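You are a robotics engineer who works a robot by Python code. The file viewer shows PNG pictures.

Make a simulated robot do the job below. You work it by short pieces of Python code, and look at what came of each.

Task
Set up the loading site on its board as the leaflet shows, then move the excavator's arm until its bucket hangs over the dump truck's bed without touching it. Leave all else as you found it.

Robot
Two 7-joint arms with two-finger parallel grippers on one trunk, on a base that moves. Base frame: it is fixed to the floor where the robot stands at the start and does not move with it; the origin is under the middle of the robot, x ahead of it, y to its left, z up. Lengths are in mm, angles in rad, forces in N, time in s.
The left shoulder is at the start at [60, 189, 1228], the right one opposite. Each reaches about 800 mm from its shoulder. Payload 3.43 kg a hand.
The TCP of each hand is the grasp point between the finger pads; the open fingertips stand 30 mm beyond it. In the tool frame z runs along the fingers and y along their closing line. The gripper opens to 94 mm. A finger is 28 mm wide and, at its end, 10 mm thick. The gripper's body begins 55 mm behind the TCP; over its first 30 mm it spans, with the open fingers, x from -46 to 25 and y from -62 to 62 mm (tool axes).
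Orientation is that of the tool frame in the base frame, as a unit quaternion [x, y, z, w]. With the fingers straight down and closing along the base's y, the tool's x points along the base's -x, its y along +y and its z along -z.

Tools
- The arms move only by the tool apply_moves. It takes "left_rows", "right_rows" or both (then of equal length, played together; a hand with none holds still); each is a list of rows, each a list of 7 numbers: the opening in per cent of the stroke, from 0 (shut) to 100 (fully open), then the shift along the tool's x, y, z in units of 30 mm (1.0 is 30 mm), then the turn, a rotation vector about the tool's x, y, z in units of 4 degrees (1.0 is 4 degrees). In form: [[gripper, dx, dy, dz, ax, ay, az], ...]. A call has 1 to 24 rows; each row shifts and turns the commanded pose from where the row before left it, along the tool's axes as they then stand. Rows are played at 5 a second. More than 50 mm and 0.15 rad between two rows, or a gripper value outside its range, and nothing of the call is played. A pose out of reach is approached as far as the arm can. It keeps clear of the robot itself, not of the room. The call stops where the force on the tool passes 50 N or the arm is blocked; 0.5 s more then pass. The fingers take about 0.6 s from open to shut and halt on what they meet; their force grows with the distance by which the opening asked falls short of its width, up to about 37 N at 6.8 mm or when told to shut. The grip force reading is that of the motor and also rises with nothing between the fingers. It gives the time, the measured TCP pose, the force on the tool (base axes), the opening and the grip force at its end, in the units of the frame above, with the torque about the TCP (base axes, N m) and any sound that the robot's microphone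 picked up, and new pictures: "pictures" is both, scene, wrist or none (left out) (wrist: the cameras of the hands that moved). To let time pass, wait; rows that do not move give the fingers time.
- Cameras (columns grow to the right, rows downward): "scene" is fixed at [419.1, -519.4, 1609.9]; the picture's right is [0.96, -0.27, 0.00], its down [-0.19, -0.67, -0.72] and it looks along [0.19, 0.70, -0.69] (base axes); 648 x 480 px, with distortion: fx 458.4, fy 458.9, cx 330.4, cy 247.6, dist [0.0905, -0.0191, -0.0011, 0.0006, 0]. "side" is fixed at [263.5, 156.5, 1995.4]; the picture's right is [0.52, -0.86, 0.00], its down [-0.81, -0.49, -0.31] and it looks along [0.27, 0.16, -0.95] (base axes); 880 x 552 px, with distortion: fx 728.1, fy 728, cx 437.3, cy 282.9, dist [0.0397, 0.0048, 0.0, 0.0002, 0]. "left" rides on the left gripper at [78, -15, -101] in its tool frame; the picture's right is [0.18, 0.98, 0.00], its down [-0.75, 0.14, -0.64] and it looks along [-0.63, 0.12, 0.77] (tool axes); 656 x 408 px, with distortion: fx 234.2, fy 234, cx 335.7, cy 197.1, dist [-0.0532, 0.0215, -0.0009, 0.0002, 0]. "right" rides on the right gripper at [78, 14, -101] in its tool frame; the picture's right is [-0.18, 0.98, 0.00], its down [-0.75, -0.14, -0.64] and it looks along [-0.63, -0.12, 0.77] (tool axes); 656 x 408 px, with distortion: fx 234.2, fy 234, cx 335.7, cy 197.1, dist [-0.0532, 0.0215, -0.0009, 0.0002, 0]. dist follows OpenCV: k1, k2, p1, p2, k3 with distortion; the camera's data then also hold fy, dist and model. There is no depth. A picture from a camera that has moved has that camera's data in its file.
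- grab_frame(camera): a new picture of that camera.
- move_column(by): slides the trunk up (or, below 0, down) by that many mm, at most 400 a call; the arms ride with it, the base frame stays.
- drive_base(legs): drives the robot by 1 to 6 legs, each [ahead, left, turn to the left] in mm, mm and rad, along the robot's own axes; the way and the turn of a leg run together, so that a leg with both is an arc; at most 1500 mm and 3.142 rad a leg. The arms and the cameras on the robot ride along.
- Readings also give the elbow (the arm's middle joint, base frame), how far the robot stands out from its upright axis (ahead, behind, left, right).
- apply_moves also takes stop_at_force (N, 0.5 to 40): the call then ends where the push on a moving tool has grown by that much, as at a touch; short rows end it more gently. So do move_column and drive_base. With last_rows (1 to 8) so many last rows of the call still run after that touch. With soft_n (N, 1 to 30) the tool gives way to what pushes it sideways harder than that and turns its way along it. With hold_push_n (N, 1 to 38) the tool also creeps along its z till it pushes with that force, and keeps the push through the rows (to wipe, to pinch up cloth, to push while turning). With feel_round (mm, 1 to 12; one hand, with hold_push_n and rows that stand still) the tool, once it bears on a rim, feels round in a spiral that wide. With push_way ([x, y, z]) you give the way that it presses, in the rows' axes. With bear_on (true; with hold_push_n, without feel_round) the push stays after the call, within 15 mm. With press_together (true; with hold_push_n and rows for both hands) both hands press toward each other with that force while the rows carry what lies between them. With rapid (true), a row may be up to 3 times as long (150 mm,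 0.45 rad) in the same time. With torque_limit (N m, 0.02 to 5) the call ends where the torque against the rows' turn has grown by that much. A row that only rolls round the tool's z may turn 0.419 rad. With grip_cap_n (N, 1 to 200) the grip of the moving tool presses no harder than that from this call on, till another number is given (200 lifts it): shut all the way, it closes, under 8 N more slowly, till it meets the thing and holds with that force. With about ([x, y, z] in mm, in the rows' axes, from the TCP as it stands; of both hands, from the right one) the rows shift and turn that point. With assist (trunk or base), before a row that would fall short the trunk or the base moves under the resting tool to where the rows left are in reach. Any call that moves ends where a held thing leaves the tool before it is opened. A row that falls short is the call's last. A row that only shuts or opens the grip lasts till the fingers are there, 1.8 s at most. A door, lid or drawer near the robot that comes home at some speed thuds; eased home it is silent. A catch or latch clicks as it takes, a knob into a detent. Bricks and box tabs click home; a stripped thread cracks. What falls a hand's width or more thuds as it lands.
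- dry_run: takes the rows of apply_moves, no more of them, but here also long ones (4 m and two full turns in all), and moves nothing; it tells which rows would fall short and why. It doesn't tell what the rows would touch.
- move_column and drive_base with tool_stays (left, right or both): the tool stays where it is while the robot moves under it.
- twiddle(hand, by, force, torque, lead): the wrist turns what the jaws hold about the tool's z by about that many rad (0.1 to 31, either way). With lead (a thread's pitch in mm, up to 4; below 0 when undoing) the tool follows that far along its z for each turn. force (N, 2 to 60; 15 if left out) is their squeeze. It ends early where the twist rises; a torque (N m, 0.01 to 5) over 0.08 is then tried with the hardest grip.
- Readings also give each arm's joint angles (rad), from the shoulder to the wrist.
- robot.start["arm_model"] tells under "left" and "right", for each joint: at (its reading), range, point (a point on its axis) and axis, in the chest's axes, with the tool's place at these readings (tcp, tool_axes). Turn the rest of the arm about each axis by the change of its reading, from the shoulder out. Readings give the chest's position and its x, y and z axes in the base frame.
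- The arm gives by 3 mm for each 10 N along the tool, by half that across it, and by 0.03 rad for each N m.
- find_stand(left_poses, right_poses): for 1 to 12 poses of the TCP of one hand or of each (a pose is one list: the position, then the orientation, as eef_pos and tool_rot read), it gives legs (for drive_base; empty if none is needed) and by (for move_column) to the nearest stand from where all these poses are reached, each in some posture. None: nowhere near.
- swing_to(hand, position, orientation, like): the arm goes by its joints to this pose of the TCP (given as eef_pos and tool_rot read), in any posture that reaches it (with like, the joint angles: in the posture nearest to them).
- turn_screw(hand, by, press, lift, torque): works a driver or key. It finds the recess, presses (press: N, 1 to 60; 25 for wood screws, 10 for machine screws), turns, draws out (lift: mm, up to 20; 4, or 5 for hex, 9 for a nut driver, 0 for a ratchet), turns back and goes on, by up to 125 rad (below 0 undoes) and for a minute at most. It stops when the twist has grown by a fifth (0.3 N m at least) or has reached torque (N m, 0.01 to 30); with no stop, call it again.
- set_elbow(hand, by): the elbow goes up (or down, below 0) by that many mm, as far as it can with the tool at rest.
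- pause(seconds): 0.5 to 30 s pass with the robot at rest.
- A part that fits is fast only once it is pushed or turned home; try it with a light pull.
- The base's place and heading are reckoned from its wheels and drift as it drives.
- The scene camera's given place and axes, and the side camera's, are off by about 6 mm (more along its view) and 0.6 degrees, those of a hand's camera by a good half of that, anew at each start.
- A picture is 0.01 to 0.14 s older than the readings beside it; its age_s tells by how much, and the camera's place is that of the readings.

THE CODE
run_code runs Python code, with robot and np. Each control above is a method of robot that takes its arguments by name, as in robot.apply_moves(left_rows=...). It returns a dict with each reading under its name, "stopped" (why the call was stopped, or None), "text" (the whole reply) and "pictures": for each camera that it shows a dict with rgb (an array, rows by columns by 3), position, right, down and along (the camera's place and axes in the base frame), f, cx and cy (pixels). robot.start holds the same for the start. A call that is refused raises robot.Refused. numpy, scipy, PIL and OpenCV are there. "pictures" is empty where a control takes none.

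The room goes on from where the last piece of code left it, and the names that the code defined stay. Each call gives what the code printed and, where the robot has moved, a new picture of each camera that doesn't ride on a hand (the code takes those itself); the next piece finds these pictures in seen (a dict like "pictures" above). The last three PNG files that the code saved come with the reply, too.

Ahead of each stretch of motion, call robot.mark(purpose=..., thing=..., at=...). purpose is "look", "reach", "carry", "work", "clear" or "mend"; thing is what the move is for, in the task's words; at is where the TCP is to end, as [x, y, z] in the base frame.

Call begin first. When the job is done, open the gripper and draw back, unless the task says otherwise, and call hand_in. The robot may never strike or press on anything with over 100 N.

Request:
begin()

```text
The code runs in /workdir/runs/start0.
t: 0.0
left_eef_pos: [412.7, 37.2, 1027.8]
left_tool_rot: [0.0, 1.0, 0.0, -0.001]
left_contact_force: [0.5, 0.3, 0.0]
left_moment: [-0.03, 0.0, -0.01]
left_opening: 94.0
left_grip_force: 0.0
left_joint angles: [-0.407, 0.496, 0.332, 1.787, 0.0, 0.527, 0.407]
left_elbow: [258.2, 100.7, 1448.3]
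right_eef_pos: [318.8, -263.6, 1017.5]
right_tool_rot: [0.0, 1.0, 0.001, -0.001]
right_contact_force: [0.0, -0.4, 0.1]
right_moment: [0.01, -0.01, -0.04]
right_opening: 94.3
right_grip_force: 0.1
right_joint angles: [0.283, 0.051, 0.777, 1.988, 0.0, 0.326, -0.283]
right_elbow: [198.6, -227.3, 1469.0]
trunk travel left (down, up): [-800.0, 190.0]
robot x, y, heading: [2.3, 1.4, -0.001]
stands out: [465.0, 230.0, 274.0, 326.0]
chest position: [1.7, -0.2, 1227.6]
chest axes: [[1.0, 0.0, -0.0013], [0.0, 1.0, 0.0007], [0.0013, -0.0007, 1.0]]
at 0 s; pictures: scene, side
```

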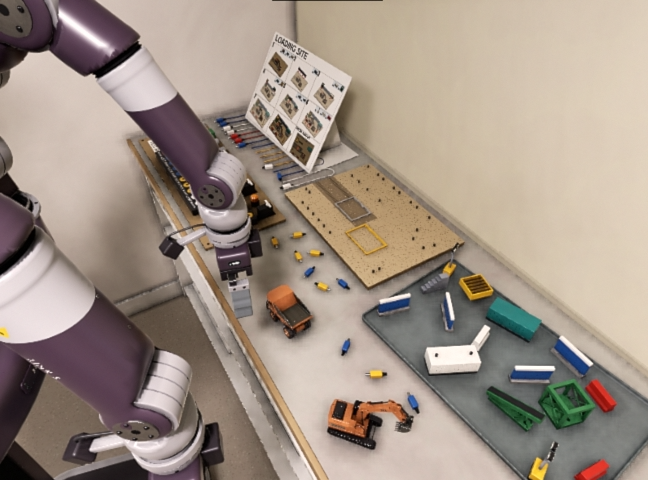

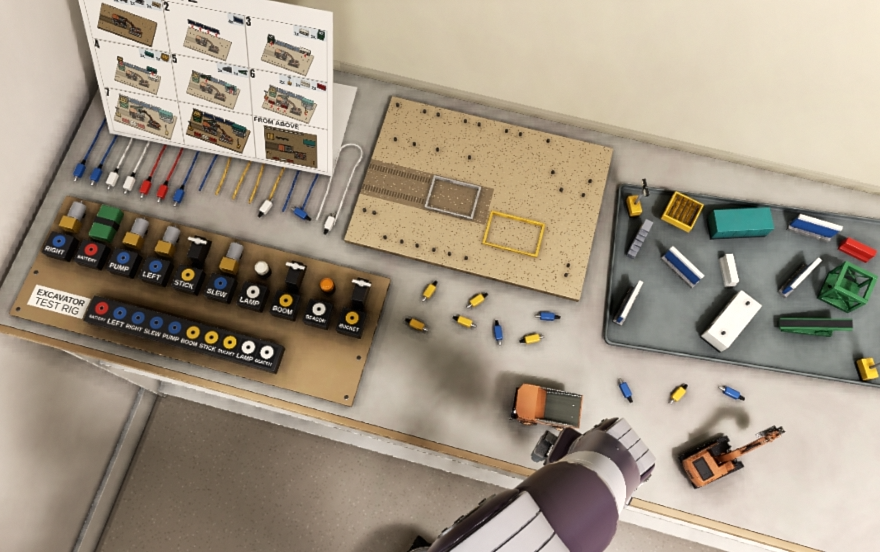

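```python
from PIL import Image
import cv2, json
print(robot.start.keys())
P = robot.start['pictures']
print(P.keys())
for k,v in P.items():
    print(k, {a:(b if a!='rgb' else b.shape) for a,b in v.items()})
print(robot.start['arm_model'])
def save(img,name,scale=1,box=None):
    im = Image.fromarray(img)
    if box: im = im.crop(box)
    im = im.resize((int(im.width*scale),int(im.height*scale)),Image.LANCZOS)
    im.save(name)
L = robot.grab_frame(camera='left')
print(type(L), L.keys())
R = robot.grab_frame(camera='right')
save(P['side']['rgb'],'a.png',4.5,(70,0,370,200))
```

```text
dict_keys(['stopped', 'text', 't', 'left_eef_pos', 'left_tool_rot', 'left_contact_force', 'left_moment', 'left_opening', 'left_grip_force', 'left_joint angles', 'left_elbow', 'right_eef_pos', 'right_tool_rot', 'right_contact_force', 'right_moment', 'right_opening', 'right_grip_force', 'right_joint angles', 'right_elbow', 'trunk travel left (down, up)', 'robot x, y, heading', 'stands out', 'chest position', 'chest axes', 'pictures', 'arm_model'])
dict_keys(['scene', 'right', 'left', 'side'])
scene {'position': array([ 419.1, -519.4, 1609.9]), 'right': array([ 0.9631, -0.2693,  0.    ]), 'down': array([-0.1863, -0.6663, -0.722 ]), 'along': array([ 0.1944,  0.6953, -0.6919]), 'f': 458.4, 'cx': 330.4, 'cy': 247.6, 'fy': 458.9, 'dist': array([ 0.0905, -0.0191, -0.0011,  0.0006,  0.    ]), 'model': 'radial', 'age_s': 0.047, 'rgb': (480, 648, 3)}
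right {'position': array([ 242.1, -250.3, 1118.3]), 'right': array([0.1828, 0.9832, 0.0015]), 'down': array([ 0.7542, -0.1412,  0.6413]), 'along': array([ 0.6307, -0.116 , -0.7674]), 'f': 234.2, 'cx': 335.7, 'cy': 197.1, 'fy': 234.0, 'dist': array([-0.0532,  0.0215, -0.0009,  0.0002,  0.    ]), 'model': 'radial', 'age_s': 0.048, 'rgb': (408, 656, 3)}
left {'position': array([ 332.9,   23.7, 1128.7]), 'right': array([-0.1839,  0.9829,  0.0023]), 'down': array([0.7539, 0.1396, 0.642 ]), 'along': array([ 0.6307,  0.1198, -0.7667]), 'f': 234.2, 'cx': 335.7, 'cy': 197.1, 'fy': 234.0, 'dist': array([-0.0532,  0.0215, -0.0009,  0.0002,  0.    ]), 'model': 'radial', 'age_s': 0.027, 'rgb': (408, 656, 3)}
side {'position': array([ 263.5,  156.5, 1995.4]), 'right': array([ 0.5153, -0.857 ,  0.    ]), 'down': array([-0.8141, -0.4894, -0.3127]), 'along': array([ 0.268 ,  0.1611, -0.9499]), 'f': 728.1, 'cx': 437.3, 'cy': 282.9, 'fy': 728.0, 'dist': array([0.0397, 0.0048, 0.    , 0.0002, 0.    ]), 'model': 'radial', 'age_s': 0.028, 'rgb': (552, 880, 3)}
{'left': {'at': [-0.40614, 0.49498, 0.33179, 1.78757, -0.00035, 0.52691, 0.40631], 'range': [[-2.25147, 2.25147], [-0.31416, 2.70526], [-0.45379, 1.65806], [0.03491, 2.56563], [-2.86234, 2.86234], [-2.00713, 0.95993], [-3.00197, 3.00197]], 'point': [[58.5, 189.6, -99.6], [58.4, 189.7, 0.4], [127.5, 160.0, 140.2], [256.2, 104.6, 222.4], [323.8, 75.5, 165.2], [409.1, 38.8, 6.4], [409.2, 38.8, -63.6]], 'axis': [[-0.0013, 0.0007, 1.0], [0.395, 0.9187, -0.0001], [0.395, 0.9187, -0.0001], [0.395, 0.9187, -0.0001], [-0.4635, 0.1994, 0.8634], [0.3953, 0.9185, 0.0001], [-0.0017, 0.0006, 1.0]], 'slides': [False, False, False, False, False, False, False], 'tcp': [409.4, 38.7, -198.6], 'tool_axes': [[-1.0, 0.0001, -0.0017], [0.0001, 1.0, -0.0006],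 [0.0017, -0.0006, -1.0]]}, 'right': {'at': [0.28292, 0.05044, 0.77632, 1.98845, -0.00017, 0.3262, -0.28292], 'range': [[-2.25147, 2.25147], [-0.31416, 2.70526], [-0.45379, 1.65806], [0.03491, 2.56563], [-2.86234, 2.86234], [-2.00713, 0.95993], [-3.00197, 3.00197]], 'point': [[58.5, -188.1, -99.4], [58.4, -188.0, 0.6], [65.8, -190.1, 159.2], [200.4, -229.2, 241.4], [258.7, -246.2, 170.6], [315.6, -262.8, -3.5], [315.7, -262.8, -73.5]], 'axis': [[0.0013, -0.0007, -1.0], [0.2792, 0.9602, -0.0003], [0.2792, 0.9602, -0.0003], [0.2792, 0.9602, -0.0003], [0.3091, -0.0902, -0.9467], [0.2791, 0.9603, -0.0003], [0.0016, -0.0008, -1.0]], 'slides': [False, False, False, False, False, False, False], 'tcp': [315.9, -263.0, -208.5], 'tool_axes': [[-1.0, 0.0, -0.0016], [0.0, 1.0, -0.0008], [0.0016, -0.0008, -1.0]]}}
<class 'dict'> dict_keys(['stopped', 'text', 'taken', 'pictures'])
at 0 s; pictures: a.png
```

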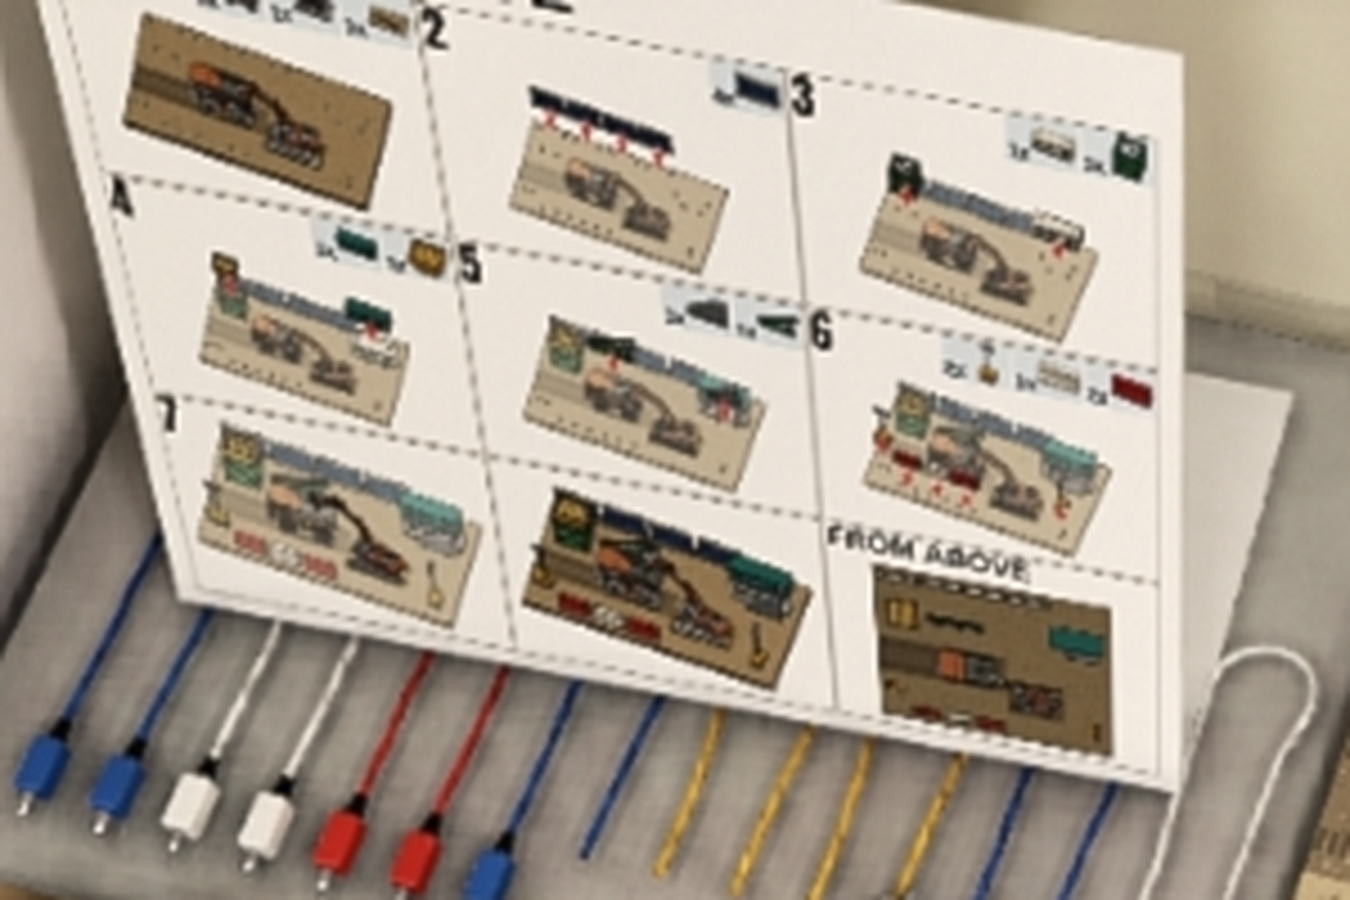

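```python
save(P['side']['rgb'],'a.png',4.5,(590,160,880,400))
save(P['scene']['rgb'],'b.png',4.5,(350,240,648,480))
save(np.vstack([P['left']['rgb'],P['right']['rgb']]),'c.png',1.6)
```

```text
at 0 s; pictures: a.png, b.png, c.png
```

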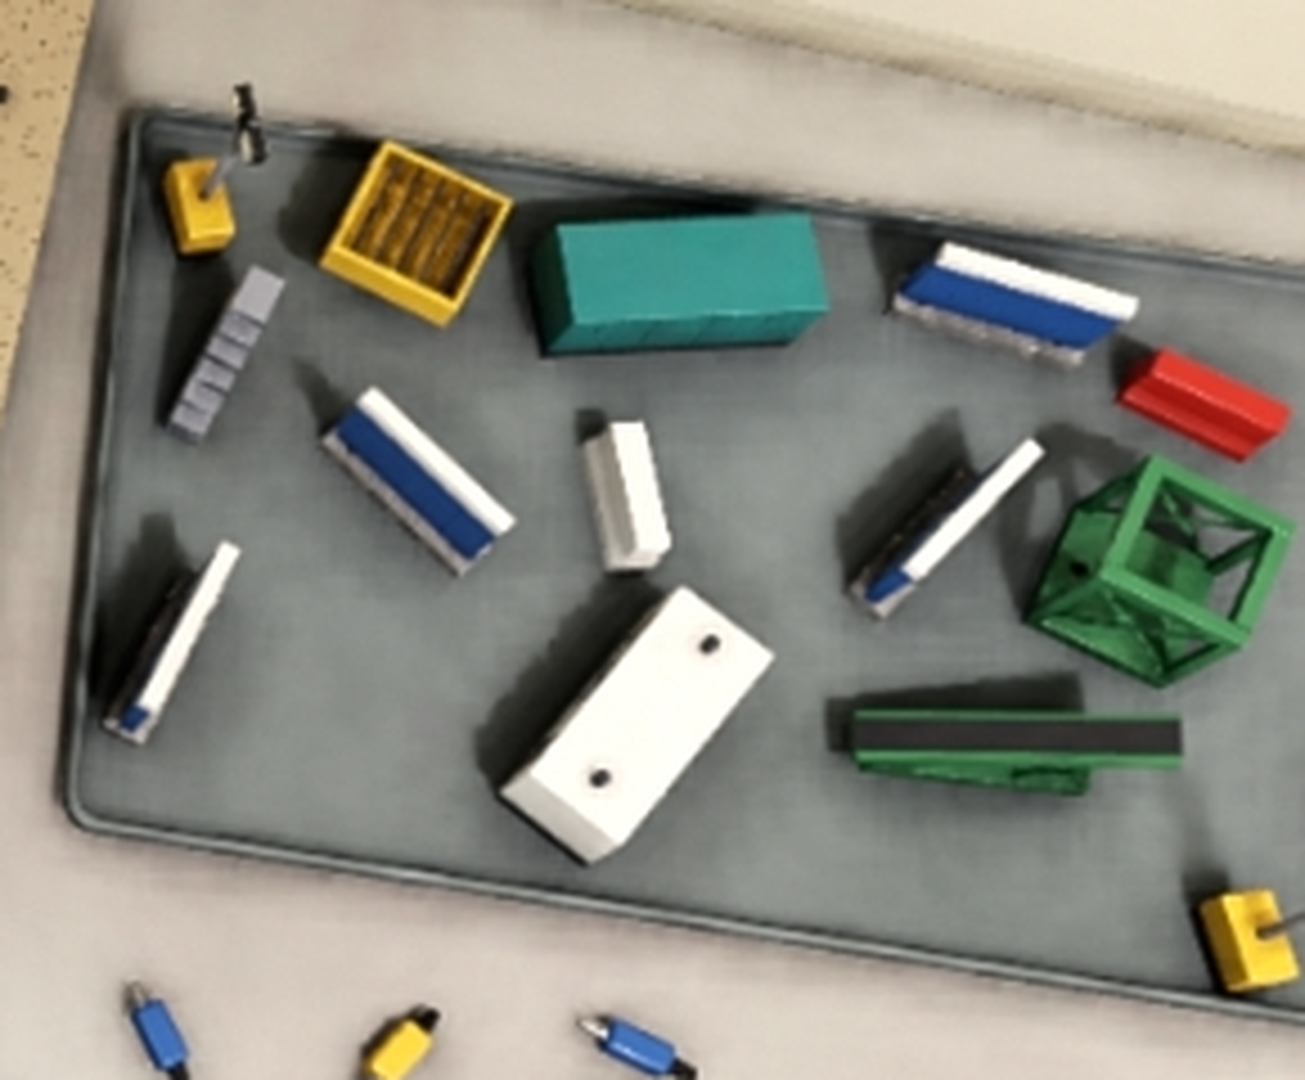

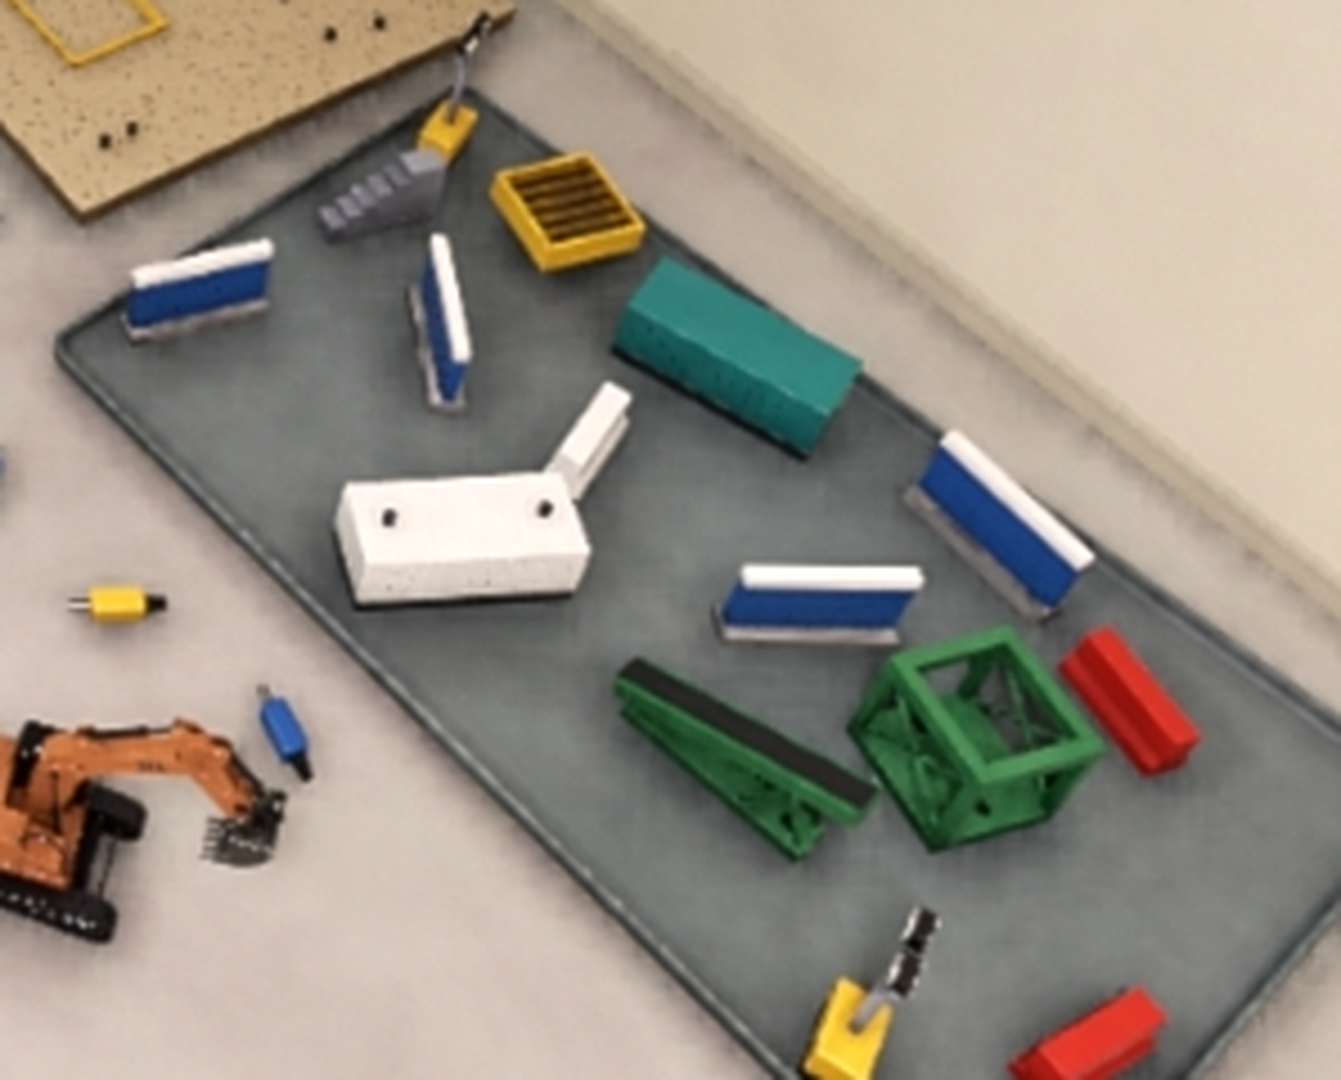

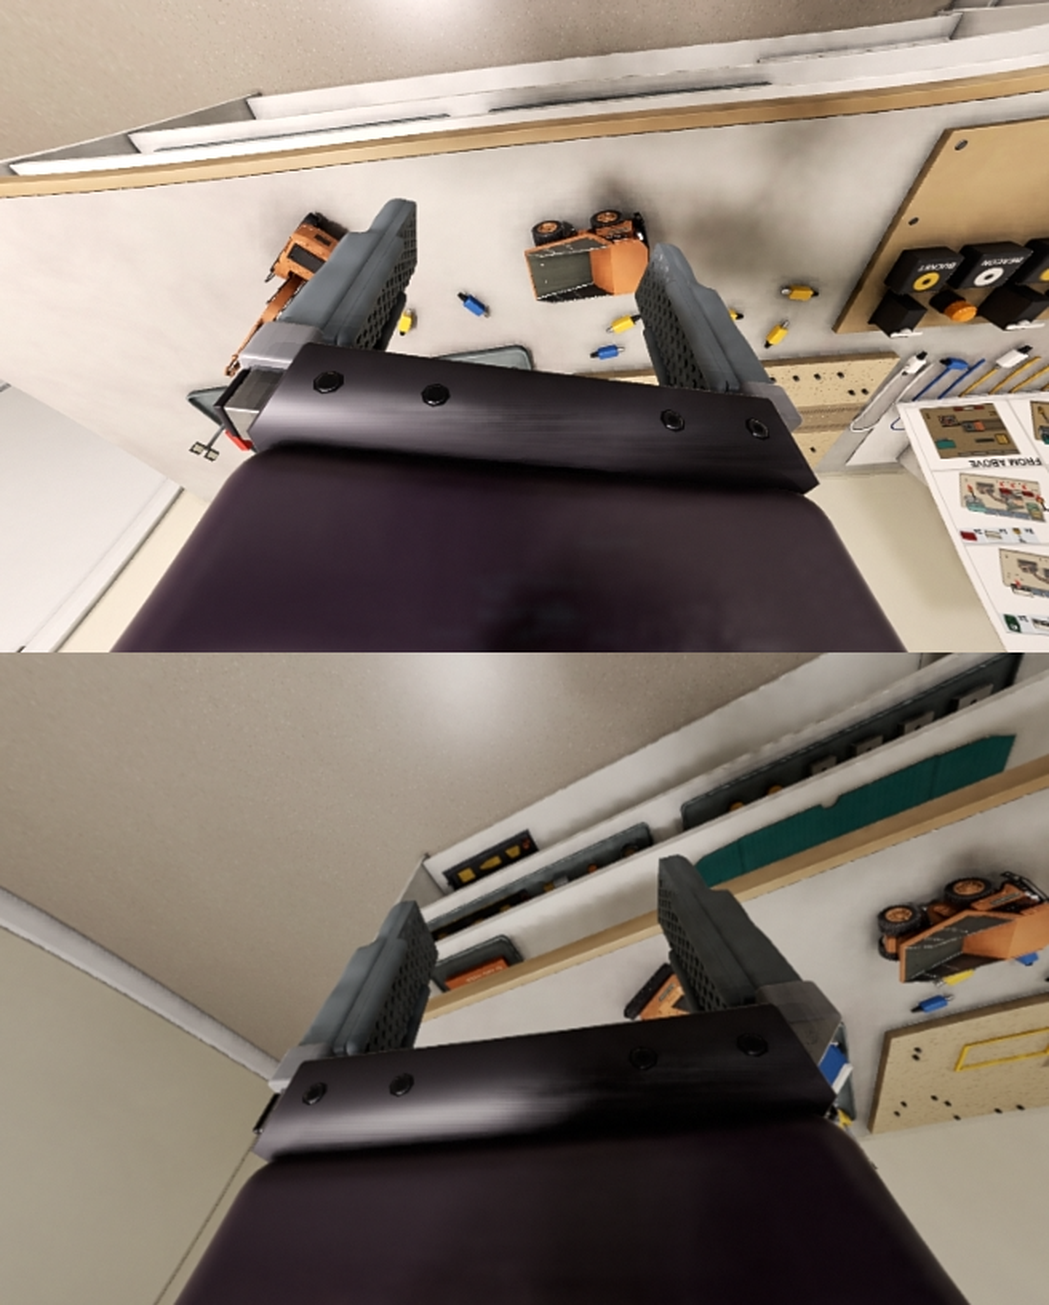

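```python
import time
from scipy.spatial.transform import Rotation as Rot
from scipy.optimize import least_squares
def grab(cam,n=1):
    acc=None
    for i in range(n):
        p=robot.grab_frame(camera=cam)['pictures'][cam]
        a=p['rgb'].astype(np.float32)
        acc=a if acc is None else acc+a
    p=dict(p); p['rgb']=np.clip(acc/n+0.5,0,255).astype(np.uint8); p['f32']=acc/n
    return p
def K(c): return np.array([[c['f'],0,c['cx']],[0,c['fy'],c['cy']],[0,0,1.]])
def Rm(c):
    M=np.array([c['right'],c['down'],c['along']],float)
    u,s,vt=np.linalg.svd(M); return u@vt
def proj(c,X):
    X=np.asarray(X,float); sh=X.shape[:-1]
    Y=(X.reshape(-1,3)-c['position'])@Rm(c).T
    x=Y[:,0]/Y[:,2]; y=Y[:,1]/Y[:,2]; k1,k2,p1,p2,k3=c['dist']
    r2=x*x+y*y; d=1+k1*r2+k2*r2**2+k3*r2**3
    xd=x*d+2*p1*x*y+p2*(r2+2*x*x); yd=y*d+p1*(r2+2*y*y)+2*p2*x*y
    uv=np.stack([c['f']*xd+c['cx'],c['fy']*yd+c['cy']],-1)
    uv[Y[:,2]<=0]=-1e4
    return uv.reshape(sh+(2,))
def ray(c,uv):
    uv=np.asarray(uv,float); sh=uv.shape[:-1]
    n=cv2.undistortPointsIter(uv.reshape(-1,1,2),K(c),np.asarray(c['dist'],float),None,None,(3,60,1e-10)).reshape(-1,2)
    d=np.c_[n,np.ones(len(n))]@Rm(c); d/=np.linalg.norm(d,axis=1,keepdims=True)
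    return d.reshape(sh+(3,))
def onz(c,uv,z):
    d=ray(c,uv); t=(z-c['position'][2])/d[...,2]
    return c['position']+d*np.asarray(t)[...,None]
def tri(obs):
    A=np.zeros((3,3));b=np.zeros(3)
    for c,uv in obs:
        d=ray(c,uv); M=np.eye(3)-np.outer(d,d); A+=M;b+=M@c['position']
    X=np.linalg.solve(A,b)
    return X,[np.round(proj(c,X)-uv,2) for c,uv in obs]
def zoom(c,box,scale,name=None,grid=10,pts=None,lines=None):
    x0,y0,x1,y1=box
    img=c['rgb'] if isinstance(c,dict) else c
    W=int((x1-x0)*scale);H=int((y1-y0)*scale)
    M=np.array([[1/scale,0,x0],[0,1/scale,y0]],float)
    o=cv2.warpAffine(img,M,(W,H),flags=cv2.INTER_CUBIC|cv2.WARP_INVERSE_MAP)
    if grid:
        for x in range(int(np.ceil(x0/grid))*grid,int(x1),grid):
            X=int((x-x0)*scale); cv2.line(o,(X,0),(X,8),(255,0,255),1); cv2.putText(o,str(x),(X+2,20),0,0.4,(255,0,255),1)
        for y in range(int(np.ceil(y0/grid))*grid,int(y1),grid):
            Y=int((y-y0)*scale); cv2.line(o,(0,Y),(8,Y),(255,0,255),1); cv2.putText(o,str(y),(10,Y+4),0,0.4,(255,0,255),1)
    if pts is not None:
        for p in np.asarray(pts).reshape(-1,2):
            cv2.drawMarker(o,(int(round((p[0]-x0)*scale)),int(round((p[1]-y0)*scale))),(255,0,0),cv2.MARKER_CROSS,9,1)
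    if lines is not None:
        for l in lines:
            q=((np.asarray(l)-[x0,y0])*scale*16).astype(np.int32)
            cv2.polylines(o,[q],False,(255,0,255),1,cv2.LINE_AA,4)
    if name: Image.fromarray(o).save(name)
    return o
t=time.time()
S0=grab('side',12); C0=grab('scene',12)
print(time.time()-t)
zoom(S0,(335,85,625,310),4.5,'a.png',grid=20)
zoom(C0,(275,155,475,295),6.5,'b.png',grid=20)
```

```text
13.314326047897339
at 0 s; pictures: a.png, b.png
```

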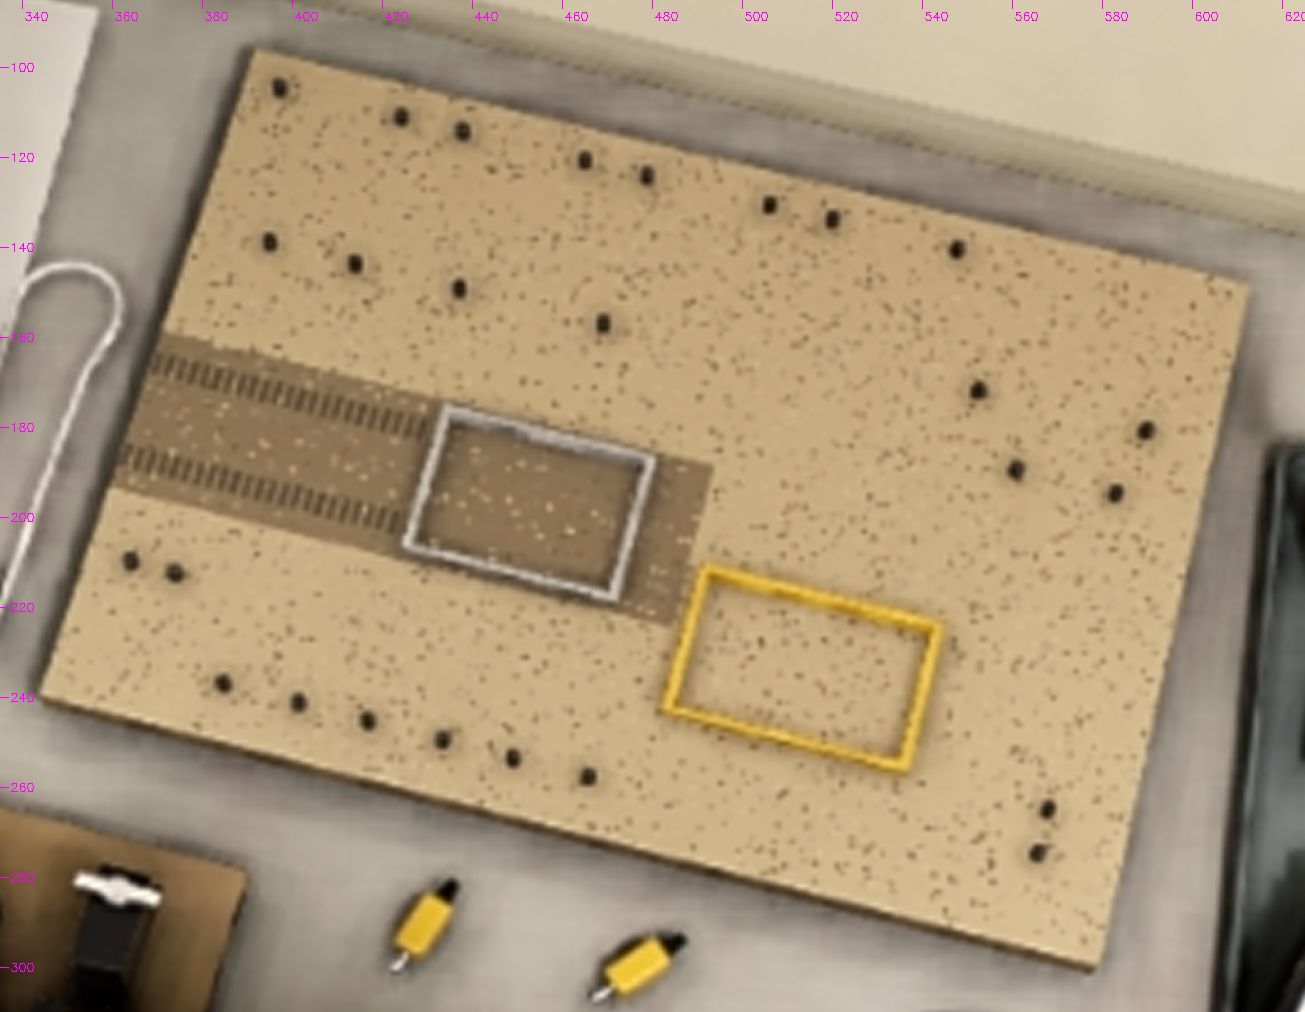

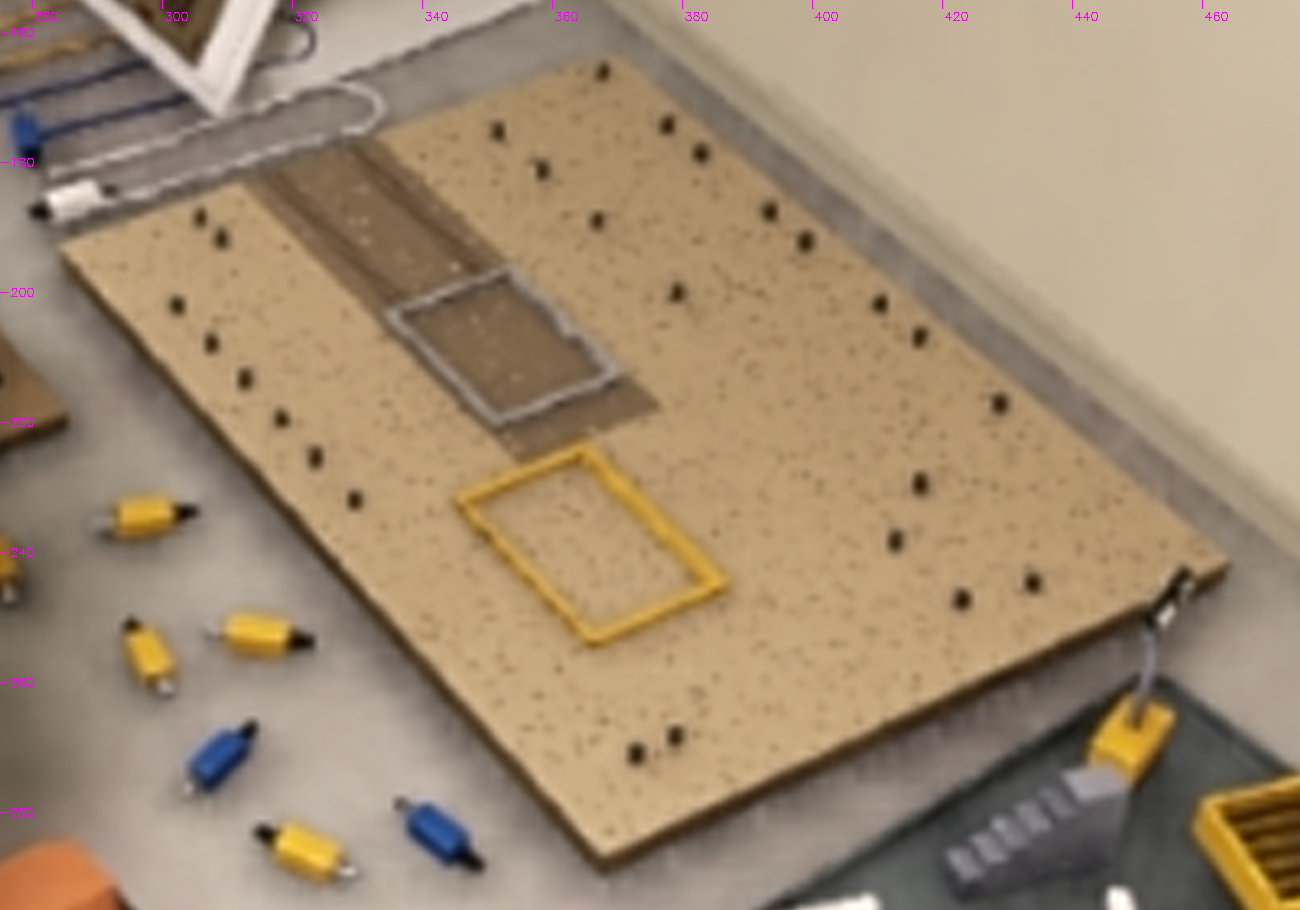

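```python
def blob(c,uv,r=4):
    g=(c['f32'] if 'f32' in c else c['rgb'].astype(np.float32)).mean(2)
    u,v=uv
    for it in range(4):
        x0,y0=int(round(u)),int(round(v))
        p=g[y0-r:y0+r+1,x0-r:x0+r+1]
        bg=np.percentile(p,70); mn=p.min()
        w=np.clip((bg-0.3*(bg-mn))-p,0,None)
        yy,xx=np.mgrid[y0-r:y0+r+1,x0-r:x0+r+1]
        u=(w*xx).sum()/w.sum(); v=(w*yy).sum()/w.sum()
    return np.array([u,v])
sp=[(280,88),(401,117),(463,131),(585,160),(647,175),(770,205),(832,219),(957,249),(270,242),(355,264),(459,289),(603,323),(978,390),(1146,430),(1016,469),(1115,493),(131,561),(175,572),(223,683),(298,702),(368,721),(443,739),(513,758),(588,777),(1048,809),(1038,853)]
cp=[(603,71),(667,124),(701,153),(769,211),(805,241),(880,303),(920,336),(1000,403),(497,131),(542,170),(597,220),(677,292),(921,484),(1033,582),(895,541),(962,599),(200,217),(221,238),(177,305),(211,343),(245,379),(281,418),(315,457),(355,499),(675,736),(636,753)]
names=['f1a','f1b','f2a','f2b','f3a','f3b','f4a','f4b','tw_a','tw_b','cv_a','cv_b','of_a','of_b','st_a','st_b','l1a','l1b','b1a','b1b','b2a','b2b','b3a','b3b','l2a','l2b']
SP=np.array([blob(S0,np.array(p)/4.5+[335,85],3) for p in sp]); CP=np.array([blob(C0,np.array(p)/6.5+[275,155],3) for p in cp])
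PEG={}
for n,a,b in zip(names,SP,CP):
    X,e=tri([(S0,a),(C0,b)]); PEG[n]=X; print(n,X.round(1),e)
cs=np.array([(254,47),(1250,286),(1097,966),(41,695)])/4.5+[335,85]
cc=np.array([(612,54),(1232,562),(604,858),(61,246)])/6.5+[275,155]
for a,b in zip(cs,cc): print(tri([(S0,a),(C0,b)]))
```

```text
f1a [853.9 600.3 812.8] [array([-0.77,  1.43]), array([ 0.85, -0.47])]
f1b [867.8 549.9 813.8] [array([-0.73,  1.33]), array([ 0.81, -0.45])]
f2a [875.1 524.7 813.8] [array([-0.74,  1.33]), array([ 0.83, -0.46])]
f2b [889.6 475.3 813.1] [array([-0.75,  1.32]), array([ 0.84, -0.46])]
f3a [896.2 449.9 813.7] [array([-0.76,  1.31]), array([ 0.85, -0.47])]
f3b [911.  400.6 812.6] [array([-0.73,  1.22]), array([ 0.82, -0.44])]
f4a [918.5 375.7 812.3] [array([-0.77,  1.28]), array([ 0.87, -0.47])]
f4b [932.3 325.8 812.5] [array([-0.72,  1.16]), array([ 0.82, -0.43])]
tw_a [790.8 565.2 814.9] [array([-0.72,  1.37]), array([ 0.83, -0.44])]
tw_b [800.4 530.3 815.3] [array([-0.63,  1.17]), array([ 0.72, -0.39])]
cv_a [812.8 488.9 814. ] [array([-0.7 ,  1.28]), array([ 0.8 , -0.43])]
cv_b [829.8 431.5 812.8] [array([-0.68,  1.21]), array([ 0.79, -0.42])]
of_a [881.2 288.4 812.4] [array([-0.73,  1.19]), array([ 0.85, -0.44])]
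of_b [900.  223.2 812. ] [array([-0.75,  1.18]), array([ 0.88, -0.45])]
st_a [857.8 259.  813.2] [array([-0.71,  1.17]), array([ 0.84, -0.43])]
st_b [869.1 220.7 813.4] [array([-0.71,  1.14]), array([ 0.85, -0.43])]
l1a [648.1 540.6 804.6] [array([-0.45,  0.89]), array([ 0.55, -0.26])]
l1b [644.5 516.8 823.3] [array([-0.87,  1.74]), array([ 1.07, -0.53])]
b1a [619.  478.7 814.9] [array([-0.64,  1.29]), array([ 0.81, -0.39])]
b1b [626.9 449.5 815.1] [array([-0.68,  1.37]), array([ 0.87, -0.42])]
b2a [634.5 422.6 815.4] [array([-0.61,  1.21]), array([ 0.78, -0.37])]
b2b [642.9 393.8 815.1] [array([-0.59,  1.16]), array([ 0.76, -0.37])]
b3a [650.2 366.9 815.1] [array([-0.61,  1.21]), array([ 0.8 , -0.39])]
b3b [658.7 338.4 814.2] [array([-0.63,  1.23]), array([ 0.83, -0.4 ])]
l2a [737.9 181.4 813.9] [array([-0.68,  1.22]), array([ 0.9 , -0.44])]
l2b [720.8 176.5 813.8] [array([-0.6 ,  1.08]), array([ 0.8 , -0.39])]
(array([866.79618167, 621.26774618, 807.65341696]), [array([-0.93,  1.74]), array([ 1.03, -0.58])])
(array([981.44869662, 216.94810435, 808.01103869]), [array([-0.66,  0.97]), array([ 0.75, -0.38])])
(array([694.4877754 , 136.12341987, 808.64891239]), [array([-0.54,  1.  ]), array([ 0.75, -0.36])])
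(array([579.65983824, 537.32619832, 811.84627466]), [array([-0.58,  1.2 ]), array([ 0.74, -0.34])])
at 0 s; pictures: none, as the robot has not moved
```

```python
def ortho(c,z,xr,yr,res=1.0,name=None,grid=50,org=None,ang=0,pts=None):
    # picture: up = +x, left = +y   (optionally in a frame at org turned by ang)
    xs=np.arange(xr[1],xr[0],-res); ys=np.arange(yr[1],yr[0],-res)
    XX,YY=np.meshgrid(xs,ys,indexing='ij')
    o_=np.zeros(2) if org is None else np.asarray(org)[:2]
    ca,sa=np.cos(ang),np.sin(ang)
    W=np.stack([o_[0]+ca*XX-sa*YY,o_[1]+sa*XX+ca*YY,np.full_like(XX,z)],-1)
    uv=proj(c,W).astype(np.float32)
    dd=(W-c['position']); cosv=(dd@Rm(c)[2])/np.linalg.norm(dd,axis=-1)
    uv[cosv<0.42]=-100
    o=cv2.remap(c['rgb'],uv[...,0],uv[...,1],cv2.INTER_CUBIC)
    if grid:
        for x in np.arange(np.ceil(xr[0]/grid)*grid,xr[1],grid):
            r=int(round((xr[1]-x)/res)); cv2.line(o,(0,r),(8,r),(255,0,255),1); cv2.putText(o,'%g'%x,(10,r+4),0,0.4,(255,0,255),1)
            for y in np.arange(np.ceil(yr[0]/grid)*grid,yr[1],grid):
                cc_=int(round((yr[1]-y)/res)); cv2.circle(o,(cc_,r),1,(255,0,255),-1)
        for y in np.arange(np.ceil(yr[0]/grid)*grid,yr[1],grid):
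            cc_=int(round((yr[1]-y)/res)); cv2.line(o,(cc_,0),(cc_,8),(255,0,255),1); cv2.putText(o,'%g'%y,(cc_-10,20),0,0.4,(255,0,255),1)
    if pts is not None:
        for p in pts:
            cv2.drawMarker(o,(int(round((yr[1]-p[1])/res)),int(round((xr[1]-p[0])/res))),(255,0,0),cv2.MARKER_CROSS,9,1)
    if name: Image.fromarray(o).save(name)
    return o
ortho(S0,802,(200,1200),(-450,1100),1.1,'a.png',100)
ortho(C0,802,(200,1200),(-450,1100),1.1,'b.png',100)
zoom(C0,(235,25,365,180),7,'c.png',grid=20);
```

```text
at 0 s; pictures: a.png, b.png, c.png
```

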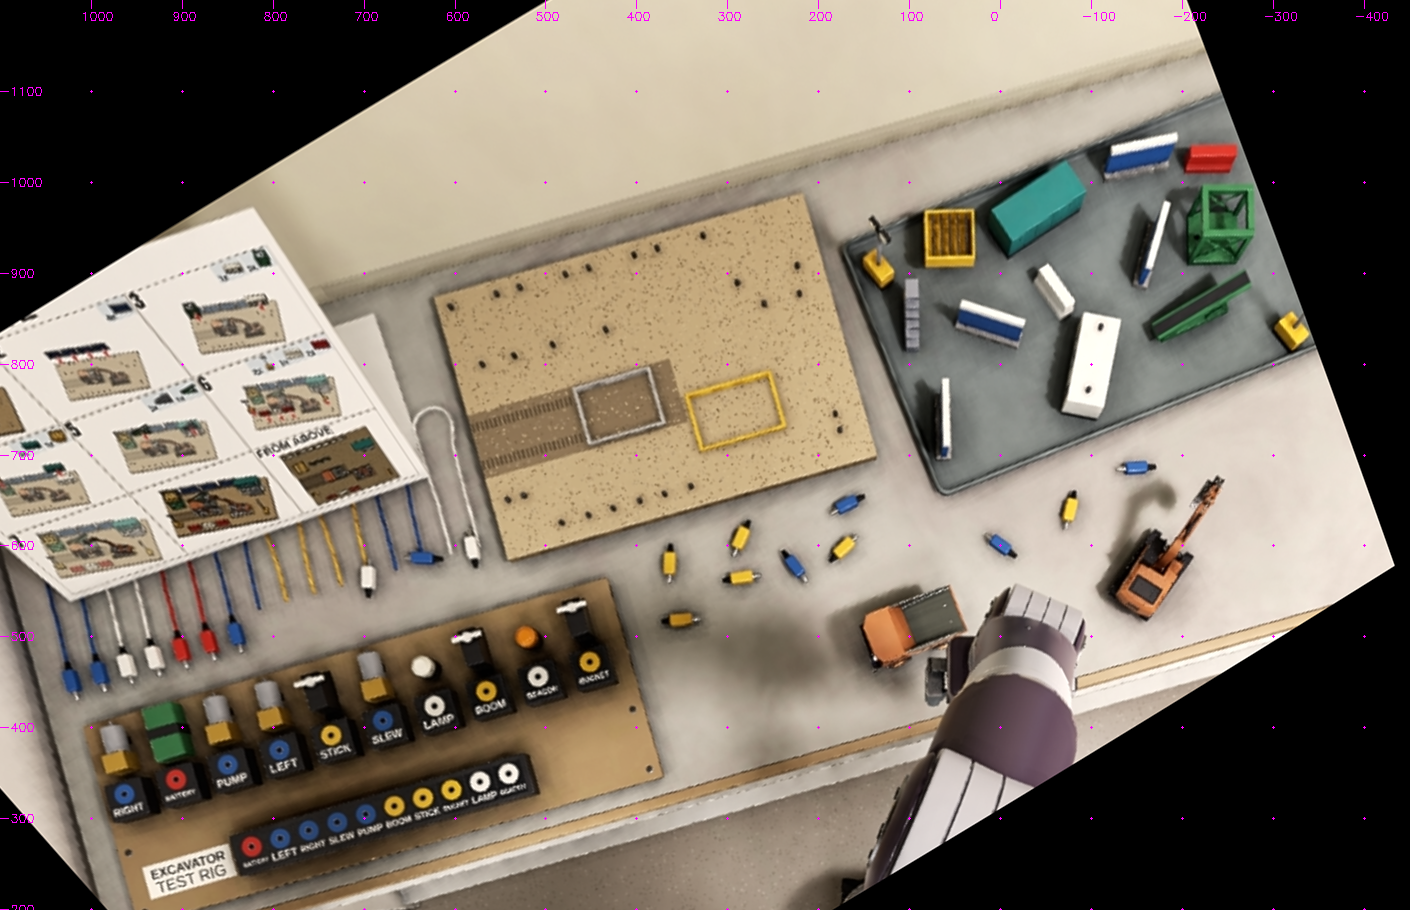

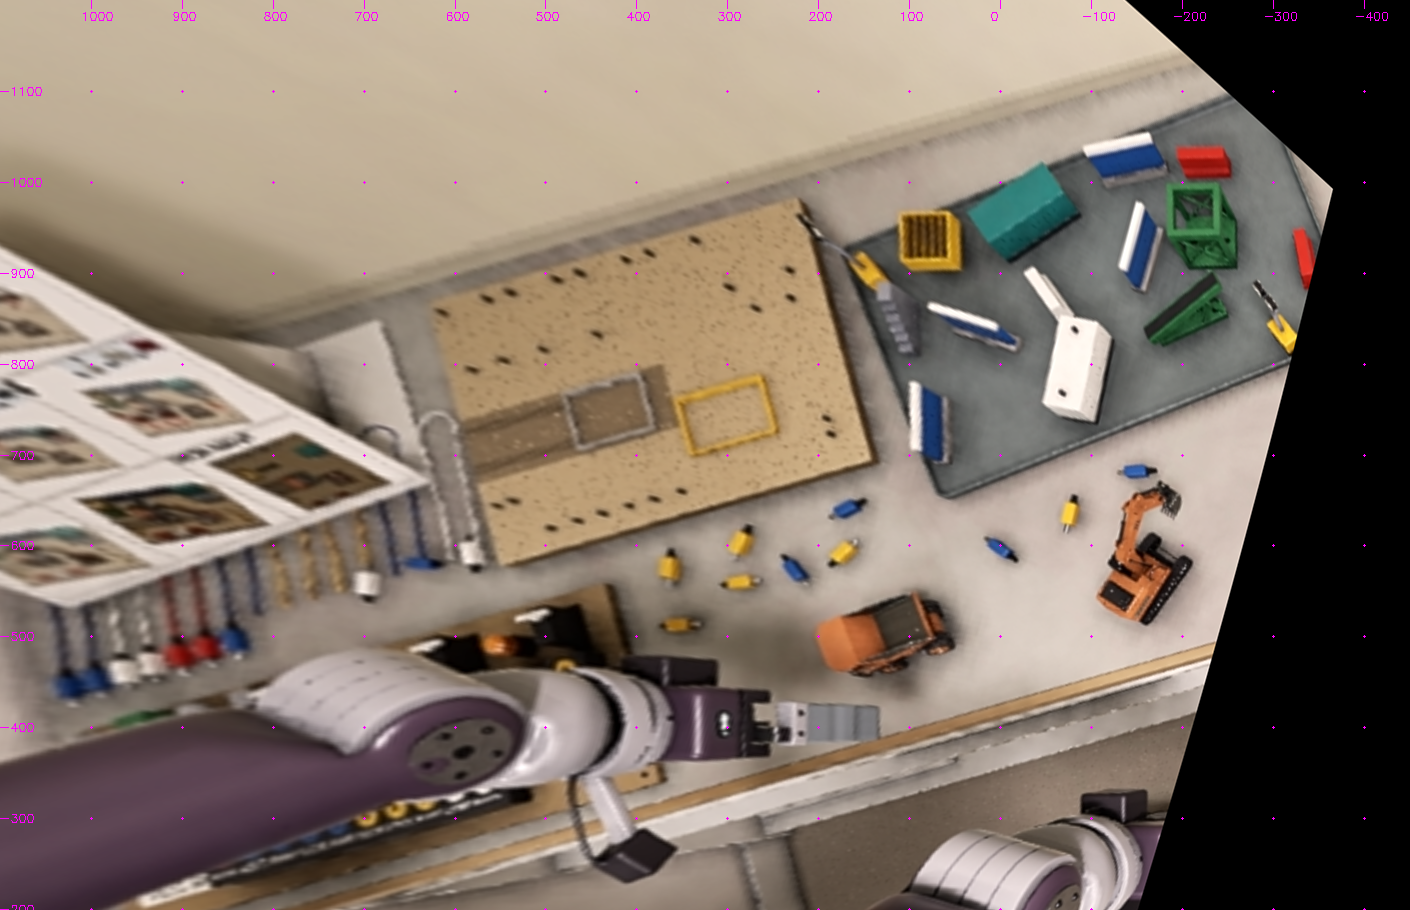

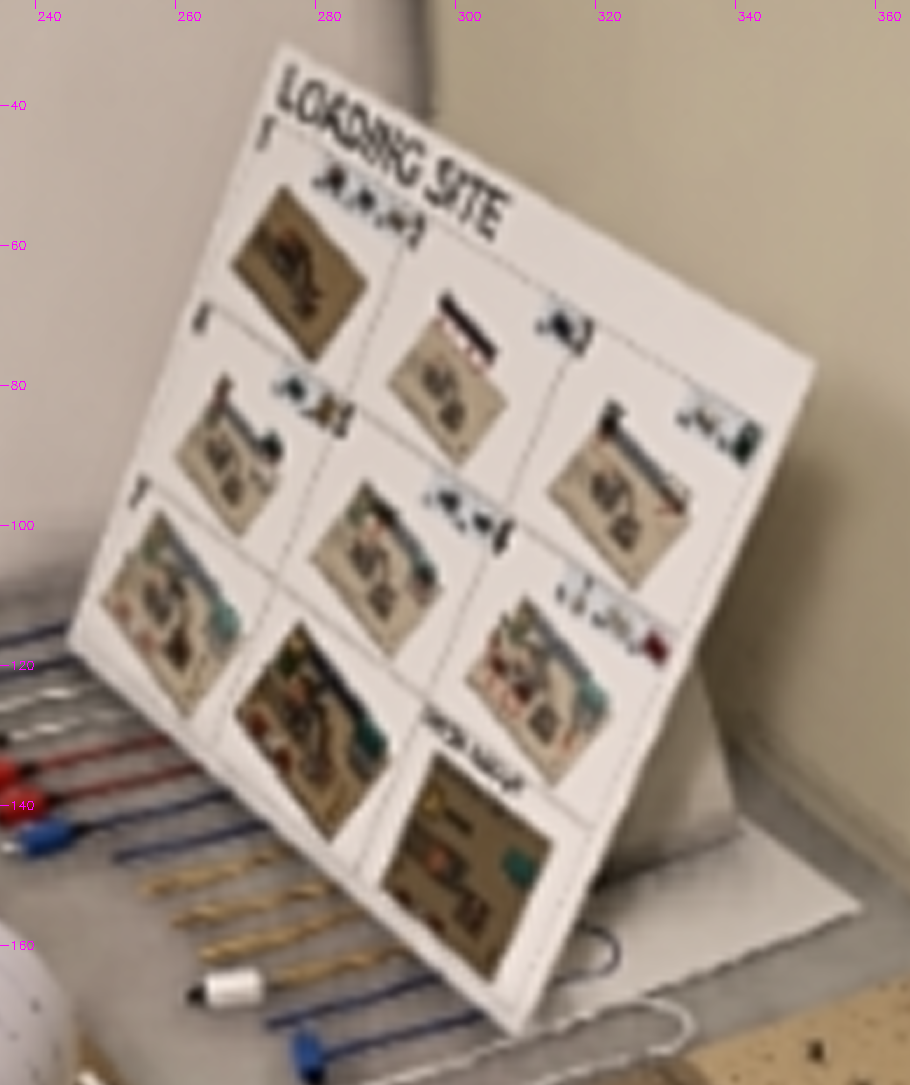

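```python
S0=grab('side',30)
# leaflet corners
BR=tri([(S0,np.array([1175,793])/4.5+[70,0]),(C0,np.array([517,1037])/7+[235,25])]);print(BR)
BL=tri([(S0,np.array([180,600])/4.5+[70,0]),(C0,np.array([67,645])/7+[235,25])]);print(BL)
TR=tri([(S0,np.array([1182,54])/4.5+[70,0]),(C0,np.array([818,362])/7+[235,25])]);print(TR)
BR,BL,TR=BR[0],BL[0],TR[0]
ex=(BR-BL); Wd=np.linalg.norm(ex); ex/=Wd; ey=TR-BR; Hd=np.linalg.norm(ey); ey/=Hd
print(Wd,Hd,ex,ey,ex@ey,np.cross(ex,ey))
def leaf(c,ur,vr,res,name=None,sharp=0):
    us=np.arange(ur[0],ur[1],res); vs=np.arange(vr[1],vr[0],-res)
    V,U=np.meshgrid(vs,us,indexing='ij')
    W=BL+U[...,None]*ex+V[...,None]*ey
    uv=proj(c,W).astype(np.float32)
    src=c.get('f32',c['rgb'].astype(np.float32))
    if sharp: src=src+sharp*(src-cv2.GaussianBlur(src,(0,0),0.9))
    o=np.clip(cv2.remap(src,uv[...,0],uv[...,1],cv2.INTER_LANCZOS4),0,255).astype(np.uint8)
    if name: Image.fromarray(o).save(name)
    return o
leaf(S0,(0,Wd),(0,Hd),0.28,'a.png',1.0)
leaf(S0,(Wd/3,Wd),(0,Hd*0.65),0.2,'b.png',1.0);
```

```text
(array([673.40752057, 628.25565514, 801.52181959]), [array([-0.5 ,  1.01]), array([ 0.6, -0.3])])
(array([ 534.68179438, 1018.69137249,  804.67390906]), [array([-0.74,  1.53]), array([ 0.8 , -0.36])])
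(array([ 816.70564874,  676.62812646, 1060.71360145]), [array([-0.5 ,  0.97]), array([ 0.5 , -0.32])])
414.3607270888275 300.09103502479024 [ 0.33479458 -0.94226043 -0.00760711] [0.47751553 0.16119266 0.86371051] 0.0014138030257388008 [-0.81261403 -0.29279811  0.50391041]
at 0 s; pictures: a.png, b.png
```

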